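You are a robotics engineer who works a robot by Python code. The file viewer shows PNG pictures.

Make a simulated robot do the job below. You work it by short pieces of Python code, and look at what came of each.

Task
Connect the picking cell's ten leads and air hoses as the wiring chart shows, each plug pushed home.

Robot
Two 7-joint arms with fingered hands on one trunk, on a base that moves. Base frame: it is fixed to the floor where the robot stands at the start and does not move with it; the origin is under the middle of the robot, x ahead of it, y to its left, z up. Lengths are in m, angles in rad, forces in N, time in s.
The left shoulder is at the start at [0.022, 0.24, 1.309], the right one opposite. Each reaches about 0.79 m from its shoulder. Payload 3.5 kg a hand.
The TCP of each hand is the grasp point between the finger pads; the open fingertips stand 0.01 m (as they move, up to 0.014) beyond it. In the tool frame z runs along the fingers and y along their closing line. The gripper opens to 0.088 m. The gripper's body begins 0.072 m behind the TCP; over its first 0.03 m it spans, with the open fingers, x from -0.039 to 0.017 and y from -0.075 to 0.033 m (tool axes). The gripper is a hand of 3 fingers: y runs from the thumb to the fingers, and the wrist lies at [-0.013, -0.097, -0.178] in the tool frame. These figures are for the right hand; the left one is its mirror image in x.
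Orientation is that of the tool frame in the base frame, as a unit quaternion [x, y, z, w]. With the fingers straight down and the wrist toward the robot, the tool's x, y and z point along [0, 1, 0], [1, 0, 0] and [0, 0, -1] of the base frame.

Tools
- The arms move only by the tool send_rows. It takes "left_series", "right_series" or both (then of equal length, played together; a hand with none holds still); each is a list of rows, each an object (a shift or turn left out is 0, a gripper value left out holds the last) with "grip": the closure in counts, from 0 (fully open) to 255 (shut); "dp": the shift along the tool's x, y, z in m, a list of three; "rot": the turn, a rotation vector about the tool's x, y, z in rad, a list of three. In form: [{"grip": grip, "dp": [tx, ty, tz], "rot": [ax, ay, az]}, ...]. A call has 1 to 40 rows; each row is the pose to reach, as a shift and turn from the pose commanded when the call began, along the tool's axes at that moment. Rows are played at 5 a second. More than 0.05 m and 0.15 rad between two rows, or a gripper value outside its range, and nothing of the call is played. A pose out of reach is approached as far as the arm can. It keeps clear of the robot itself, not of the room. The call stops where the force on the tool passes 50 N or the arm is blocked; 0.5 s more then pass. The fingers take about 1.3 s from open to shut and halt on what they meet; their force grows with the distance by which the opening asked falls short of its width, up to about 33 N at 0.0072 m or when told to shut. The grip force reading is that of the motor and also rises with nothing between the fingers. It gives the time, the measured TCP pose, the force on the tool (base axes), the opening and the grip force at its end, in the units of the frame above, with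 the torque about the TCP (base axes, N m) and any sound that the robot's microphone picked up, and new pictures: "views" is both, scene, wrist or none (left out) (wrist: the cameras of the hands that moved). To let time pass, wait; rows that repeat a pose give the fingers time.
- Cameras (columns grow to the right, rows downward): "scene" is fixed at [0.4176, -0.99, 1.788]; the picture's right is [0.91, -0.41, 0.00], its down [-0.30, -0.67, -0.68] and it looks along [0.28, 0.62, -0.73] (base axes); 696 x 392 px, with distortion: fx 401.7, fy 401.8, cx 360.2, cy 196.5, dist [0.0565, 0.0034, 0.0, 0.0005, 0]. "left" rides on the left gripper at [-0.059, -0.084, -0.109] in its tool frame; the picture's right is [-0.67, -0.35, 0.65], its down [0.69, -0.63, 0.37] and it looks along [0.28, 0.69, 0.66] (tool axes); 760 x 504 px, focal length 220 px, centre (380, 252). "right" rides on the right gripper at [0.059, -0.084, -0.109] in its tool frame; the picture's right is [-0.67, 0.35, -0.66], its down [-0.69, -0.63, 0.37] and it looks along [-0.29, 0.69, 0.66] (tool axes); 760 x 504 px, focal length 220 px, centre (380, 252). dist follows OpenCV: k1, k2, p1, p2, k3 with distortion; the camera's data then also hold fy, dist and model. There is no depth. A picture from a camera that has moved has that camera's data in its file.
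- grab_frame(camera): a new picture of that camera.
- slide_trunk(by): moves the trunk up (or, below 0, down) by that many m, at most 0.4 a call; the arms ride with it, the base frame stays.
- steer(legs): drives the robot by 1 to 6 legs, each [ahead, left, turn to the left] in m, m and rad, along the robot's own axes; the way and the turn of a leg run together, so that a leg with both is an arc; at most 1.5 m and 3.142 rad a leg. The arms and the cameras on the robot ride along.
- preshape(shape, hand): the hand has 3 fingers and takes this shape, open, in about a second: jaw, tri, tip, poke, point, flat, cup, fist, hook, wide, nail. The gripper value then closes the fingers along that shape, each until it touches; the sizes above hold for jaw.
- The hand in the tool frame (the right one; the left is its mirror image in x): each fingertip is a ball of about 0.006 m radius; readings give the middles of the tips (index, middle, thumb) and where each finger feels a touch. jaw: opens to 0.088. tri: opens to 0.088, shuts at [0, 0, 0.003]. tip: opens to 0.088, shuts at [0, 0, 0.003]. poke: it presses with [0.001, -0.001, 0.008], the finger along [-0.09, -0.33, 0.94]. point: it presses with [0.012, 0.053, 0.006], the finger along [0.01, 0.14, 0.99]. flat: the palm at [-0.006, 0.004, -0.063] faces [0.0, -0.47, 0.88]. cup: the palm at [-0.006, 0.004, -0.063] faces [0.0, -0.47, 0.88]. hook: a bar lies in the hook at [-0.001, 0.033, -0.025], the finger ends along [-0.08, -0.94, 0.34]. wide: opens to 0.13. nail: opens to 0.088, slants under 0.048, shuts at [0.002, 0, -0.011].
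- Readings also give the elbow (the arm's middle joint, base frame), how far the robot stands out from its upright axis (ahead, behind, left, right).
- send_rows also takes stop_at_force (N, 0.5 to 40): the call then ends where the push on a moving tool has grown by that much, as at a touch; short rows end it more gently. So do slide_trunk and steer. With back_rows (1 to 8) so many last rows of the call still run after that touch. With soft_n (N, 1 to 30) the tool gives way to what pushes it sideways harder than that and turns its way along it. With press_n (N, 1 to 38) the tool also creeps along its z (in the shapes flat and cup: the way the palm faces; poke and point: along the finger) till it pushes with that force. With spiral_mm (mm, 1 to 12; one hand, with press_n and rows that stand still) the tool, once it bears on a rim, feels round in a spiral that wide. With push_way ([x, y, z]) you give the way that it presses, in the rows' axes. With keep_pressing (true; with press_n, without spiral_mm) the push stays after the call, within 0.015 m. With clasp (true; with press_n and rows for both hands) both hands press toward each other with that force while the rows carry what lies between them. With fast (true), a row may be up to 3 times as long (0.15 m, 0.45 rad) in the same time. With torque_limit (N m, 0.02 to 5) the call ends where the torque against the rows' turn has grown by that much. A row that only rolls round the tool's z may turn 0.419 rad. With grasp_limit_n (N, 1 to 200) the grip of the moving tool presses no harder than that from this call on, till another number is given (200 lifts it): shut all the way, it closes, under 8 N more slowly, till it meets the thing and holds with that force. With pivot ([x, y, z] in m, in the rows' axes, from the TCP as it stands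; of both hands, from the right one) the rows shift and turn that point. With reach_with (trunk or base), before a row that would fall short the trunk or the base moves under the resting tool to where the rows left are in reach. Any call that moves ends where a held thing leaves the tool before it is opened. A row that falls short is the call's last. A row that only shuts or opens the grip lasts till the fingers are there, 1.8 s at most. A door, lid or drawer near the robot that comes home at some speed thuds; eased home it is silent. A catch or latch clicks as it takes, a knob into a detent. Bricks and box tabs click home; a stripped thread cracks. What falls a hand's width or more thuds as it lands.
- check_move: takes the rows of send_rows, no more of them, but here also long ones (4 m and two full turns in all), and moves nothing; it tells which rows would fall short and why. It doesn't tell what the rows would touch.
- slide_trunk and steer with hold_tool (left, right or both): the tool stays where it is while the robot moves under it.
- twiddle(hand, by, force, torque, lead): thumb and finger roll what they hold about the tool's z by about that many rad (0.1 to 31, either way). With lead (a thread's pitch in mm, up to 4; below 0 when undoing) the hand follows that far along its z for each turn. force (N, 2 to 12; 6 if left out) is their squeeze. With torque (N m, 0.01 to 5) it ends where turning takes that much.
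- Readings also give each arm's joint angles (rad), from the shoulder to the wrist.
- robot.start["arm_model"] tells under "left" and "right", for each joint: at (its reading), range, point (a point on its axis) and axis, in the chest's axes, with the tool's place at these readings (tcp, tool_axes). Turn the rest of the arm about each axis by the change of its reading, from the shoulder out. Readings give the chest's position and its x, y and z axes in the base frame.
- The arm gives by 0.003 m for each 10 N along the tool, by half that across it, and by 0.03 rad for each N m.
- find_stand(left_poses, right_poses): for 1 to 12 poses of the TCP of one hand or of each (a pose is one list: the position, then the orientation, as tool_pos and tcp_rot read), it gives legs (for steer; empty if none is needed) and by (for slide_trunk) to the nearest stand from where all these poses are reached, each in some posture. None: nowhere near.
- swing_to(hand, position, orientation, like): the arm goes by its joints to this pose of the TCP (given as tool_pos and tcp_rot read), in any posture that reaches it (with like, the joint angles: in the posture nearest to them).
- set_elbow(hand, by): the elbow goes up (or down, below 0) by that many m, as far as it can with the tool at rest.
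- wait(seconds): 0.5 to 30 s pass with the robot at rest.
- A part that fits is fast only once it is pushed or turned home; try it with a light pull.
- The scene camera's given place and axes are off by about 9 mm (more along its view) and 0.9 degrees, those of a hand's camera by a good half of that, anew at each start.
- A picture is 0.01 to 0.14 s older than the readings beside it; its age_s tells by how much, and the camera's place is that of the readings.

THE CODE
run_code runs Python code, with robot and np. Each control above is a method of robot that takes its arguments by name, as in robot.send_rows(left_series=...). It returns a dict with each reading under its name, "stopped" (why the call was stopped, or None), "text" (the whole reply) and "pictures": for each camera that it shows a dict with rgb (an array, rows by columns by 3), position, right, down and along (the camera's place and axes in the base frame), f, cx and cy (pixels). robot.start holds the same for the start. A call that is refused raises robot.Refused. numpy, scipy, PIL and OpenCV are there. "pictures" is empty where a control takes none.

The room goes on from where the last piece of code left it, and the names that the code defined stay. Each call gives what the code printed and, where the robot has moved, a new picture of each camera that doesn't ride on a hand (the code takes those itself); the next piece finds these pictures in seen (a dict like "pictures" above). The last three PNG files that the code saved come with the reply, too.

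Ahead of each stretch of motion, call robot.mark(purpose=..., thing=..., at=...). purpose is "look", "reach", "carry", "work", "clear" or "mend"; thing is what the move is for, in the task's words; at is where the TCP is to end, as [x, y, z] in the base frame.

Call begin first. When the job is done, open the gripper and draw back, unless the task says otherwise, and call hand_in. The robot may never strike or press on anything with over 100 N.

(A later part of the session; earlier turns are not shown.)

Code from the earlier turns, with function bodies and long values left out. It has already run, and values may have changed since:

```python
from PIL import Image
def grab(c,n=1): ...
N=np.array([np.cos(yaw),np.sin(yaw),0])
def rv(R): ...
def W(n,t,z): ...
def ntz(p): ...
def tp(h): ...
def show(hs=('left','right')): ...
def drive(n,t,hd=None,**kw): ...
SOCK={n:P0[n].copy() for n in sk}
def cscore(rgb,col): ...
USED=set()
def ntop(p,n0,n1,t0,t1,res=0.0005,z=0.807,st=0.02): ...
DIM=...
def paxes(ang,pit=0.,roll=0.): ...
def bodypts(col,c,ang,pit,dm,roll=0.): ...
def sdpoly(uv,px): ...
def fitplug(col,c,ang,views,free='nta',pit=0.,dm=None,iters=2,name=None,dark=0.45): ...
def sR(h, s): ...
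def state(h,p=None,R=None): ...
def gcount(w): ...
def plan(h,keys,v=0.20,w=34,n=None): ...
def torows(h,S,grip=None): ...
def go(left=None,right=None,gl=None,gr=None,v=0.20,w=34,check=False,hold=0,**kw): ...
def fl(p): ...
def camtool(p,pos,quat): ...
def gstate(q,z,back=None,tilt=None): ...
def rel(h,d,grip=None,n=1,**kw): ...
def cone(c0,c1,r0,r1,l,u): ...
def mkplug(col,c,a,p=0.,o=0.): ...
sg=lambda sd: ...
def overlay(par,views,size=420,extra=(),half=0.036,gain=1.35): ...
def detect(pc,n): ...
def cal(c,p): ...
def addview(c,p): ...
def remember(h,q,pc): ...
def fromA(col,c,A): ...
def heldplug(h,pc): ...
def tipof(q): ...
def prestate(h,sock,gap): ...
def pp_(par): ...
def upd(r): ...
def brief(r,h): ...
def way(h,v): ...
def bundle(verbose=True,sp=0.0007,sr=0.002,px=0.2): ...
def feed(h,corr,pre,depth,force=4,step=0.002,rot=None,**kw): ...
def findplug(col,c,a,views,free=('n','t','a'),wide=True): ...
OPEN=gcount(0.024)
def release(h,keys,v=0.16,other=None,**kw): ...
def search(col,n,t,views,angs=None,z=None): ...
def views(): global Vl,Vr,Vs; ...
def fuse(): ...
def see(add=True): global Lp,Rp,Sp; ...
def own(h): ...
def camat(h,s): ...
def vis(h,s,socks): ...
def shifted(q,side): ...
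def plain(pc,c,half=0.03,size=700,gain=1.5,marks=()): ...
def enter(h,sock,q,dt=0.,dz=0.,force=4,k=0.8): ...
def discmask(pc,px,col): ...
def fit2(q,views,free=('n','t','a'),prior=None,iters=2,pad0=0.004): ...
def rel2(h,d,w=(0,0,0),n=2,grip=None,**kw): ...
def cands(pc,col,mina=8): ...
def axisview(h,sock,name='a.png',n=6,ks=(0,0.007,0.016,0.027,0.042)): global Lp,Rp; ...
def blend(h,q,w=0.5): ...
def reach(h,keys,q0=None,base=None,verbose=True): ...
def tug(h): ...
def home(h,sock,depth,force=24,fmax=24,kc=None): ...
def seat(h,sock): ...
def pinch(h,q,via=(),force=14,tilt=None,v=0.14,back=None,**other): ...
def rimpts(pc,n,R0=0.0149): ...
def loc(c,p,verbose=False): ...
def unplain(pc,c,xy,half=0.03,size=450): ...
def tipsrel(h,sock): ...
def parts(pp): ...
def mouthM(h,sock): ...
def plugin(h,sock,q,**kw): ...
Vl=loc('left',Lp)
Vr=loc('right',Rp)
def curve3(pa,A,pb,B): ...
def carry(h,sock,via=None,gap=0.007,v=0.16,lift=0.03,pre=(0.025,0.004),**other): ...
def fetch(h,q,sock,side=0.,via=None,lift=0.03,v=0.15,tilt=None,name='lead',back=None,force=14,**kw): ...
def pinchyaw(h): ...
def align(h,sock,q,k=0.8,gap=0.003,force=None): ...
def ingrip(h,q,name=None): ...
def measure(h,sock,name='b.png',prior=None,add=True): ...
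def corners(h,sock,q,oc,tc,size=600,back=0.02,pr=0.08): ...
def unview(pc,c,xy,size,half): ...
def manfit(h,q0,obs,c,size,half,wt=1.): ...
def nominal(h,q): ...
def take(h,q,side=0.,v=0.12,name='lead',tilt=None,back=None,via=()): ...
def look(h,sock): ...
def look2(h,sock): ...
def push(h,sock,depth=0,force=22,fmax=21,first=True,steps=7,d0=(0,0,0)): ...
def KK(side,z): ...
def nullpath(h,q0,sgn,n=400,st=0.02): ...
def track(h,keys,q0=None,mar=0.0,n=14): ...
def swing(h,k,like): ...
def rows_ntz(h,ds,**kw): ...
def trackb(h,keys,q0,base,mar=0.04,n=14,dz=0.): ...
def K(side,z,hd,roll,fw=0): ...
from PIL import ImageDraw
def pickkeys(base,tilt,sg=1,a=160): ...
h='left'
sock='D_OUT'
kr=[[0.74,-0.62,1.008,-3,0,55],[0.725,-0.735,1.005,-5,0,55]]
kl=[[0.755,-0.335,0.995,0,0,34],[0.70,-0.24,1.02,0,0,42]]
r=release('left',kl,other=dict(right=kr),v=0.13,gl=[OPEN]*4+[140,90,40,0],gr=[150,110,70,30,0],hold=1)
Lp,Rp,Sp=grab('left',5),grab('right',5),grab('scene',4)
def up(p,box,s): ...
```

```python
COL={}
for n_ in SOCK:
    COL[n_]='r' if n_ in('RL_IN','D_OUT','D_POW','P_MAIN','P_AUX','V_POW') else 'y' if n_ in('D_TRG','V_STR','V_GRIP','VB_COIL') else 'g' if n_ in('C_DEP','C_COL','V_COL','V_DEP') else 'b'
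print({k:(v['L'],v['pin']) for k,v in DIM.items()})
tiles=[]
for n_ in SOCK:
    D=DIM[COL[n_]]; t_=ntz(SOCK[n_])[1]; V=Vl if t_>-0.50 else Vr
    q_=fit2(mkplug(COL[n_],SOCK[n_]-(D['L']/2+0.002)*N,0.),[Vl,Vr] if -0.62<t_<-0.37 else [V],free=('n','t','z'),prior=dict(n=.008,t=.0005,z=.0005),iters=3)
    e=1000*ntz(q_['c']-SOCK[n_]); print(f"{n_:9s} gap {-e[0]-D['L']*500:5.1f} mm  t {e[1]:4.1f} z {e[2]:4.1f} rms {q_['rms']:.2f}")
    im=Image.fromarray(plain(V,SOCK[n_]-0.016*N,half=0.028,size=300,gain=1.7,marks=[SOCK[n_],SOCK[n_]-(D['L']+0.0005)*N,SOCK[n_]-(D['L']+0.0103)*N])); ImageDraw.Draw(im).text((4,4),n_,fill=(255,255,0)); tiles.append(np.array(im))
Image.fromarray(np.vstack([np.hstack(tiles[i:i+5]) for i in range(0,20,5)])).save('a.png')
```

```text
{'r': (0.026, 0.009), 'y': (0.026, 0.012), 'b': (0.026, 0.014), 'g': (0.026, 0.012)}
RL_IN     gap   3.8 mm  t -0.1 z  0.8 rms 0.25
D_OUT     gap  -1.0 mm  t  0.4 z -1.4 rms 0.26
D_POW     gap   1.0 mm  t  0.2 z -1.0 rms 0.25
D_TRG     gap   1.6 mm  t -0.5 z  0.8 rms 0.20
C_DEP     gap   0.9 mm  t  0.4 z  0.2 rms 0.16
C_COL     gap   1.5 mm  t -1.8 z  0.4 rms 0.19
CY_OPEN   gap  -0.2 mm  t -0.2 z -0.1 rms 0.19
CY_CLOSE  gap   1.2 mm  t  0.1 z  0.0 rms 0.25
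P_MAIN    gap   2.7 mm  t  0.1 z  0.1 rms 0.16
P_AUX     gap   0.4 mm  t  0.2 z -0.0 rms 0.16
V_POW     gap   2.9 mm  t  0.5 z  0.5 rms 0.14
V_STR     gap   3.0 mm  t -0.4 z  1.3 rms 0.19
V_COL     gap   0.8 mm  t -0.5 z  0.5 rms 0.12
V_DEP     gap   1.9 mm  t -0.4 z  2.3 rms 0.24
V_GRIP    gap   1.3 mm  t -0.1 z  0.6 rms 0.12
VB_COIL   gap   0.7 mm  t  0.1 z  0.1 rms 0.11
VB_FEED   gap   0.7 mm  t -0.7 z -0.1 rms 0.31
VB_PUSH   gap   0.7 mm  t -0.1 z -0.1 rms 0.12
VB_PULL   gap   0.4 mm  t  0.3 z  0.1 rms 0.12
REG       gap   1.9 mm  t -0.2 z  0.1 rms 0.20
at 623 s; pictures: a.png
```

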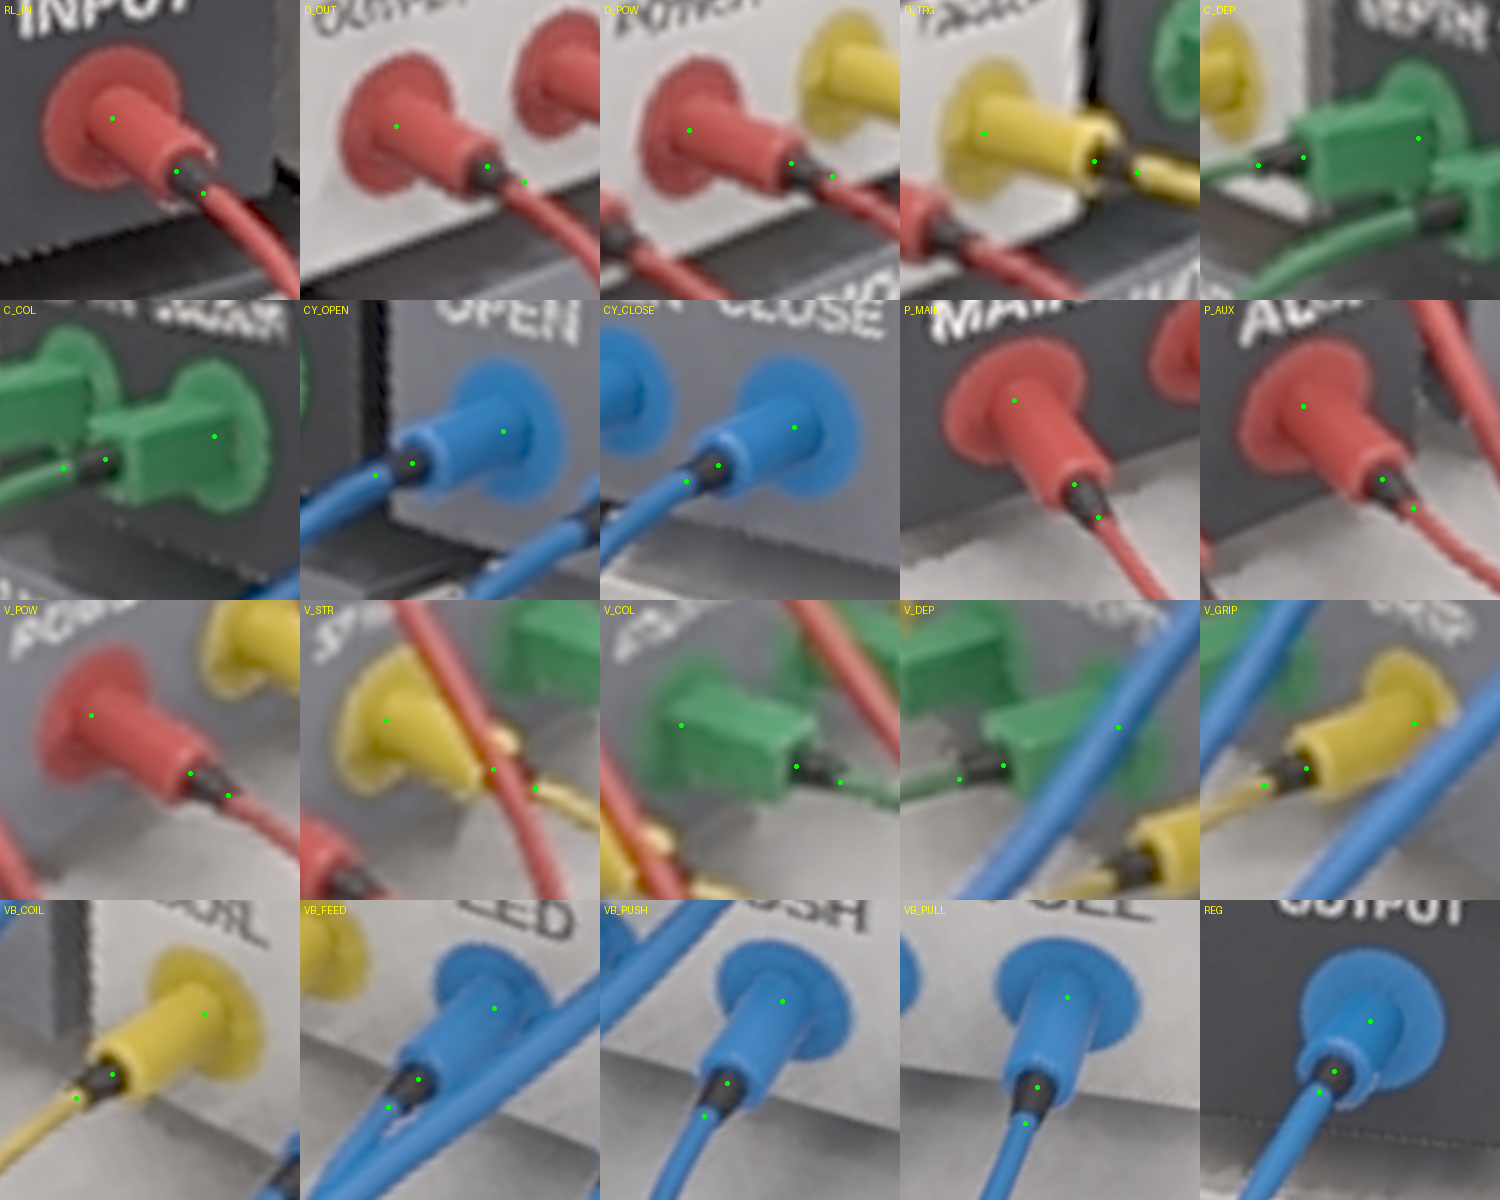

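```python
up(Lp,(300,0,760,420),3).rotate(-90,expand=True).save('a.png'); up(Rp,(0,0,430,420),3).rotate(90,expand=True).save('b.png')
```

```text
at 623 s; pictures: a.png, b.png
```

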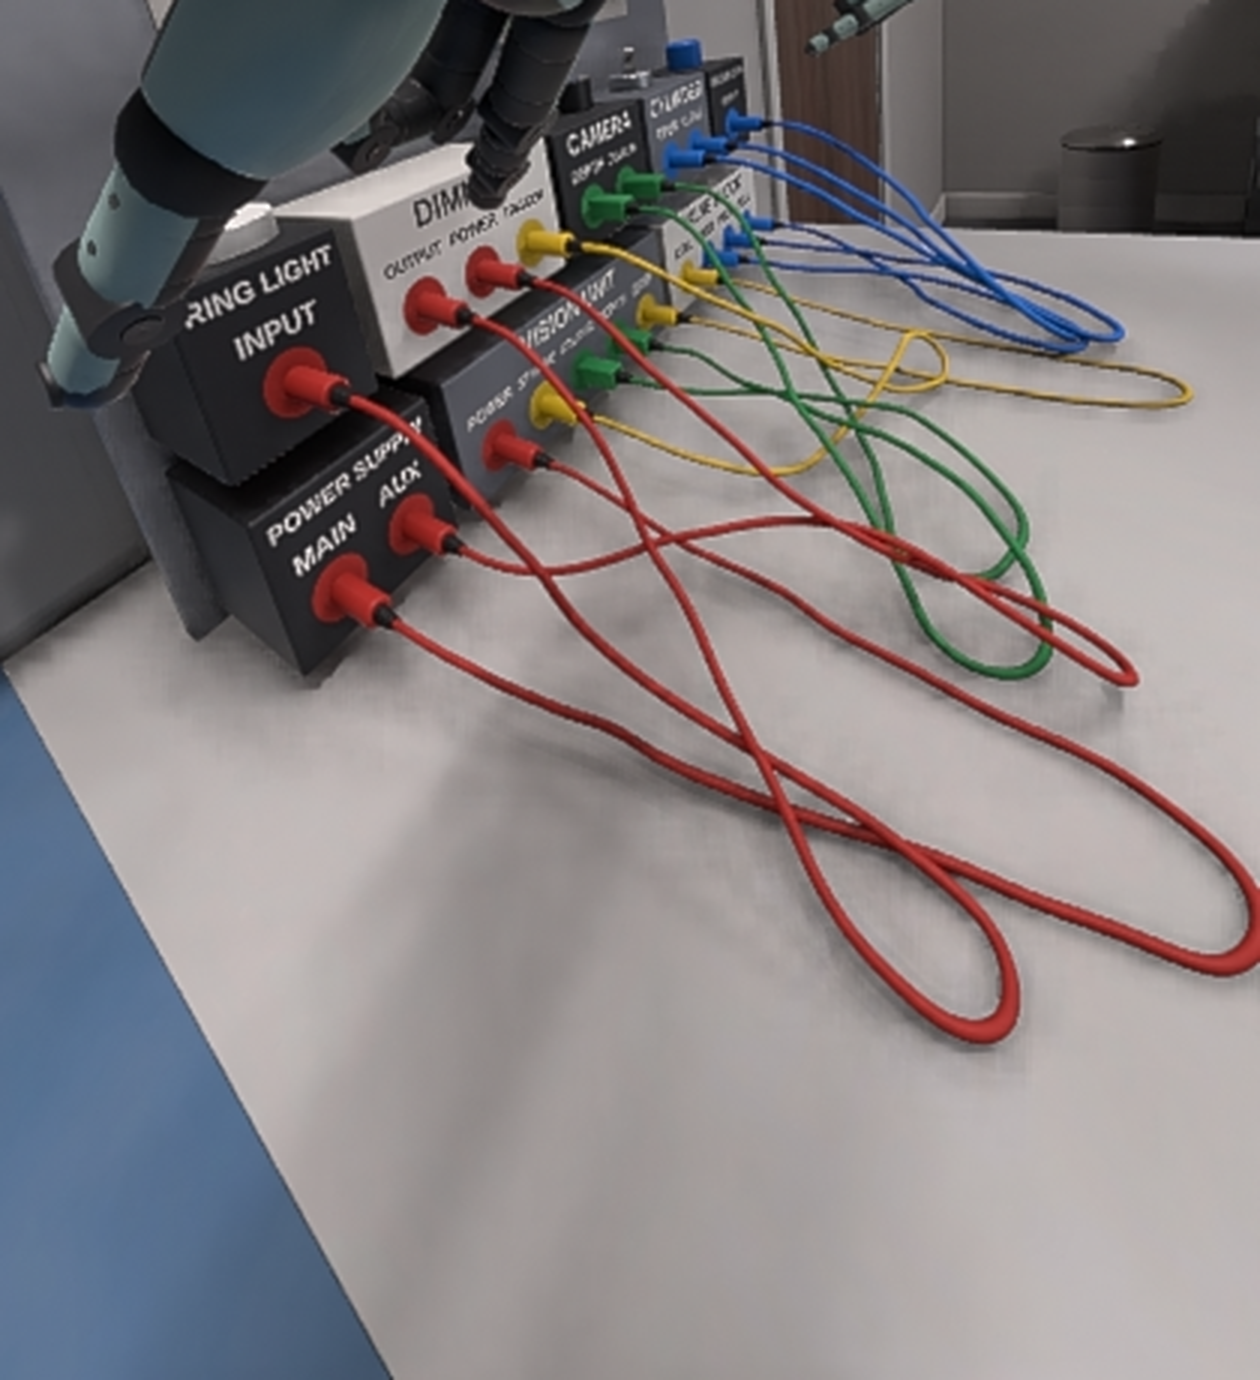

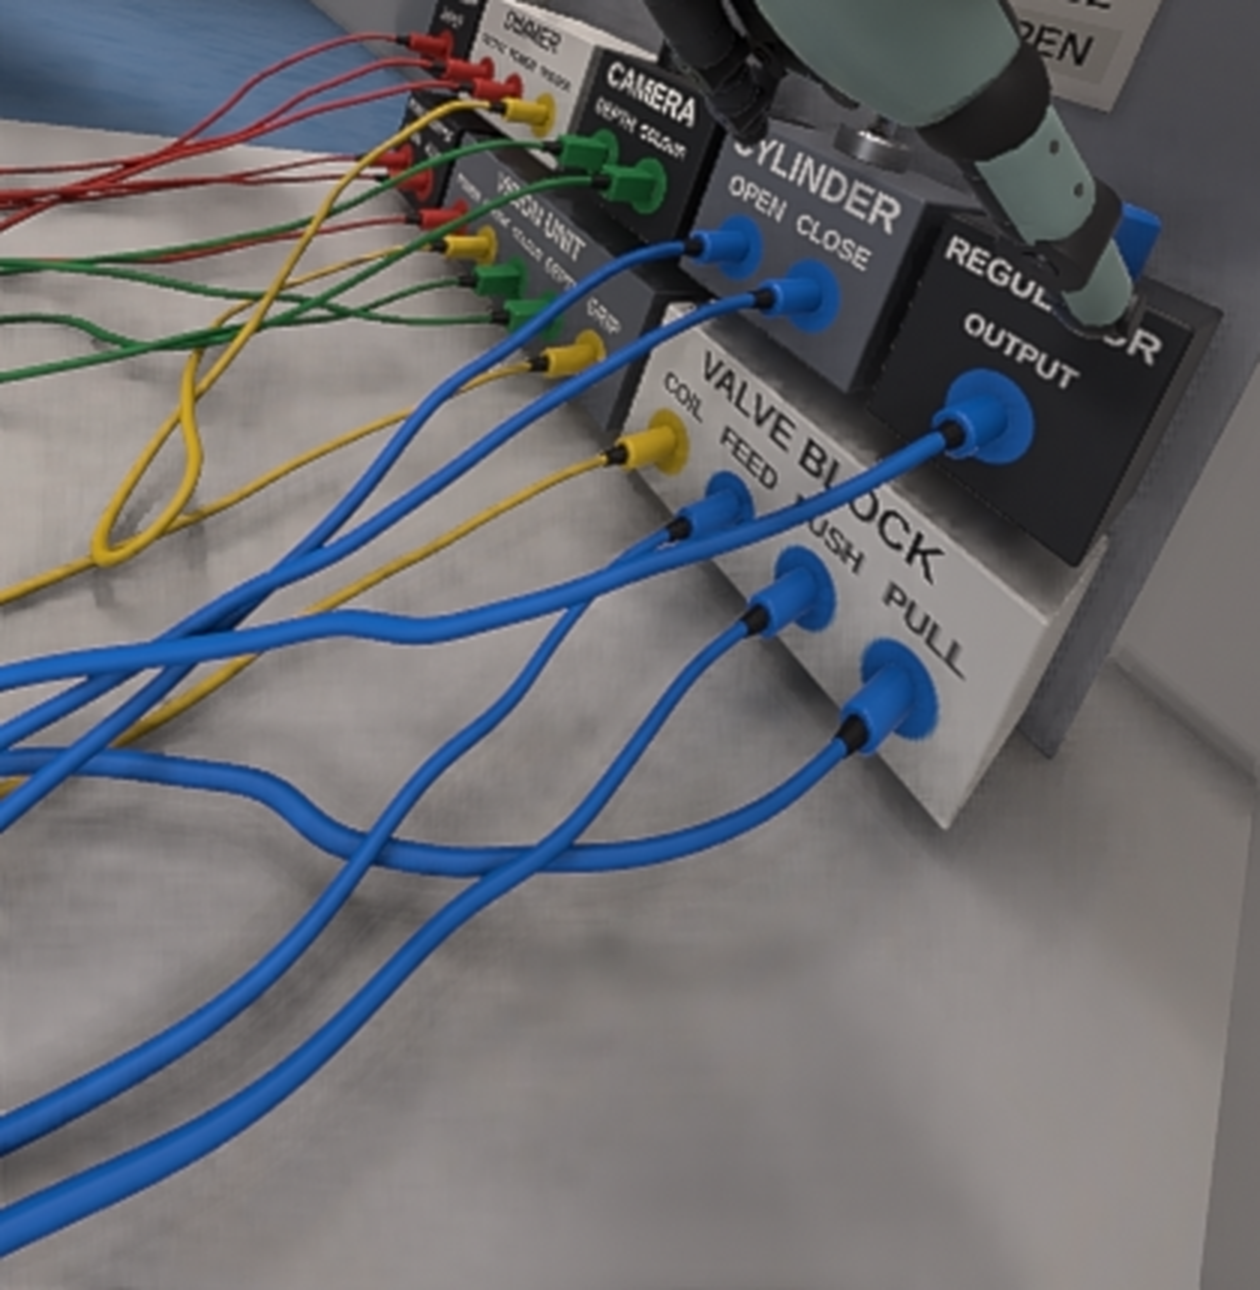

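```python
robot.mark(purpose='clear',thing='picking cell',at=fl(tp('left')[0]-0.15*N))
r=upd(robot.steer(legs=[[-0.15,0,0]])); print(r['stopped'],r.get('heard')); show()
Lp,Rp,Sp=grab('left',5),grab('right',5),grab('scene',4)
up(Rp,(0,0,430,480),3).rotate(90,expand=True).save('b.png'); up(Sp,(295,105,545,315),5).save('a.png')
```

```text
None None
left ntz [ 0.5468 -0.2395  1.0198] F [ 0.   0.9 -0.3] w 0.0825 gf 0.0 elb [0.3  0.11 1.19] q [ 1.58  1.06 -1.34  1.92  1.34 -0.71 -0.18]
right ntz [ 0.5739 -0.7338  1.0051] F [-0.3  0.2  0. ] w 0.0787 gf 0.2 elb [ 0.16 -0.82  1.22] q [ 1.44  1.66 -1.64  1.52 -0.19  0.61  0.32]
base [-0.014 -0.303] 12.5 chest z 1.1485 t 624.7 stopped None
at 625 s; pictures: scene, b.png, a.png
```

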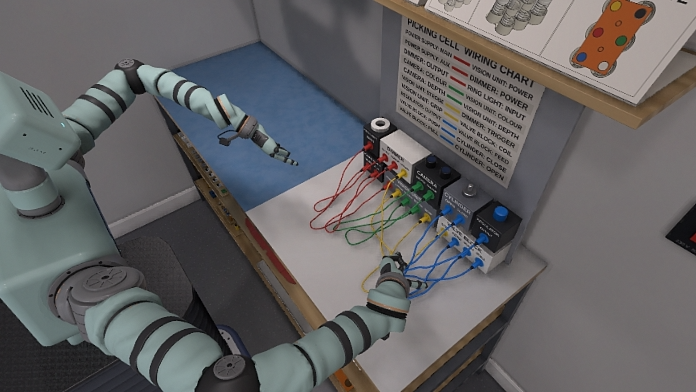

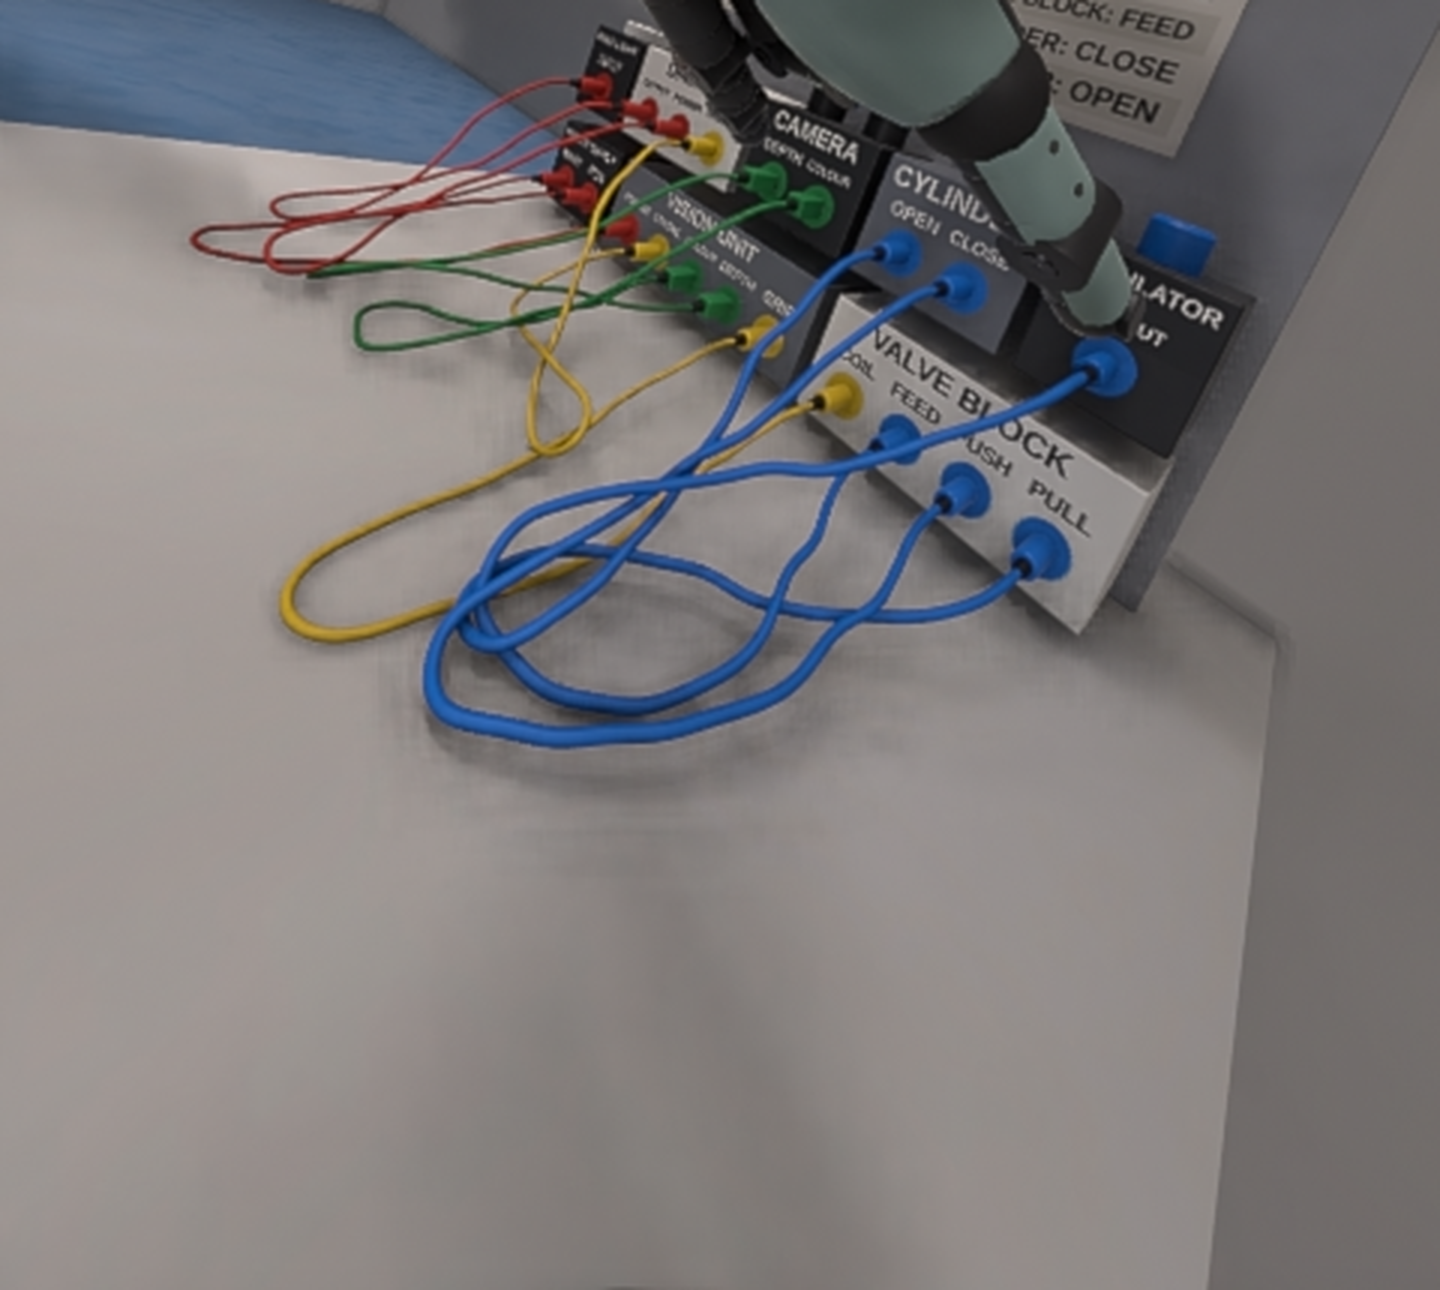

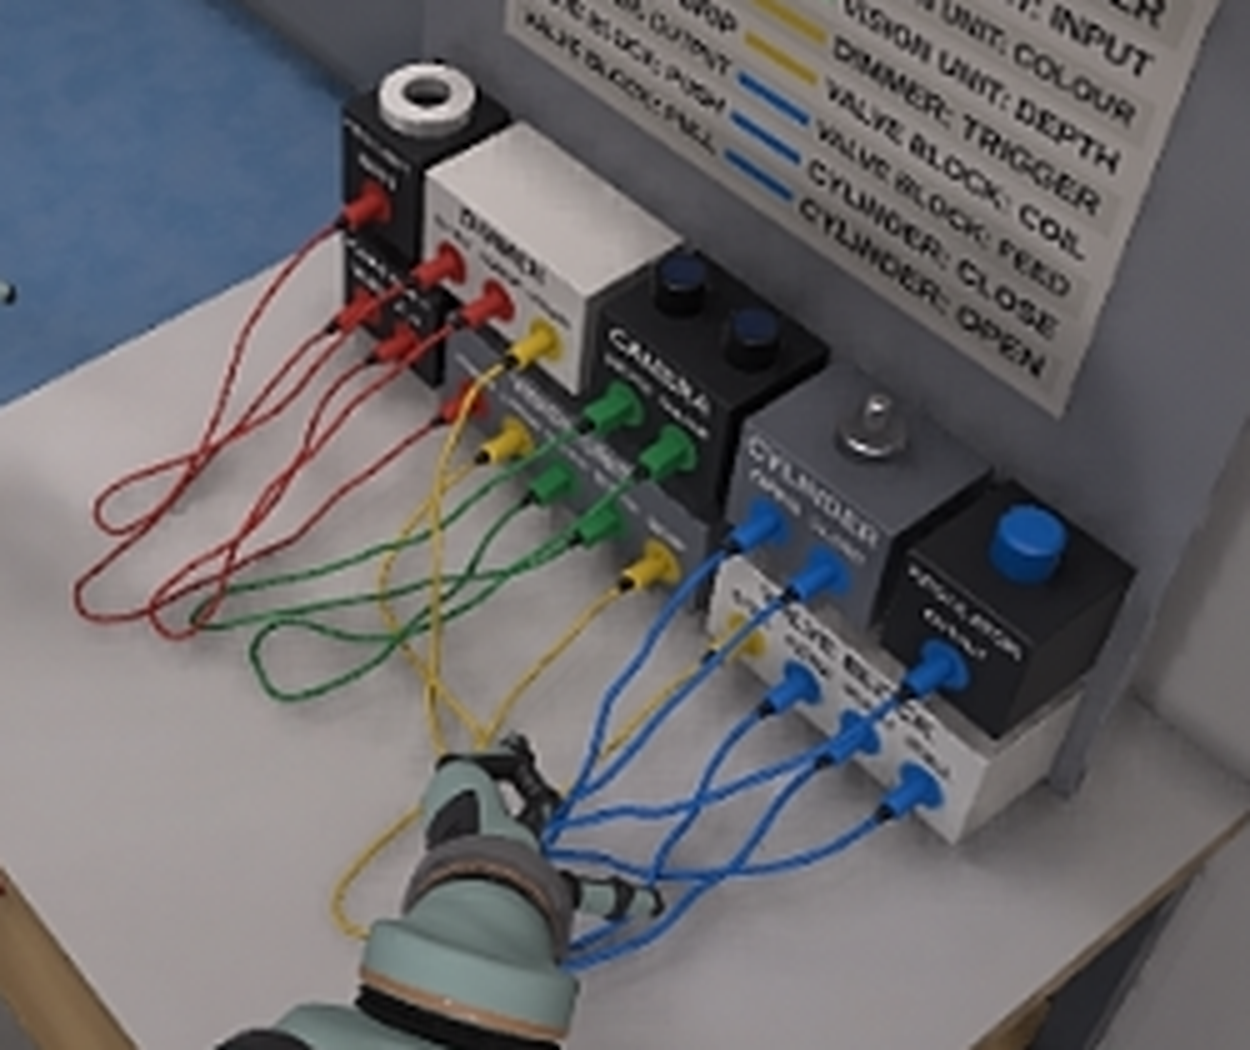

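Request:
hand_in()

```text
Handed in.
```

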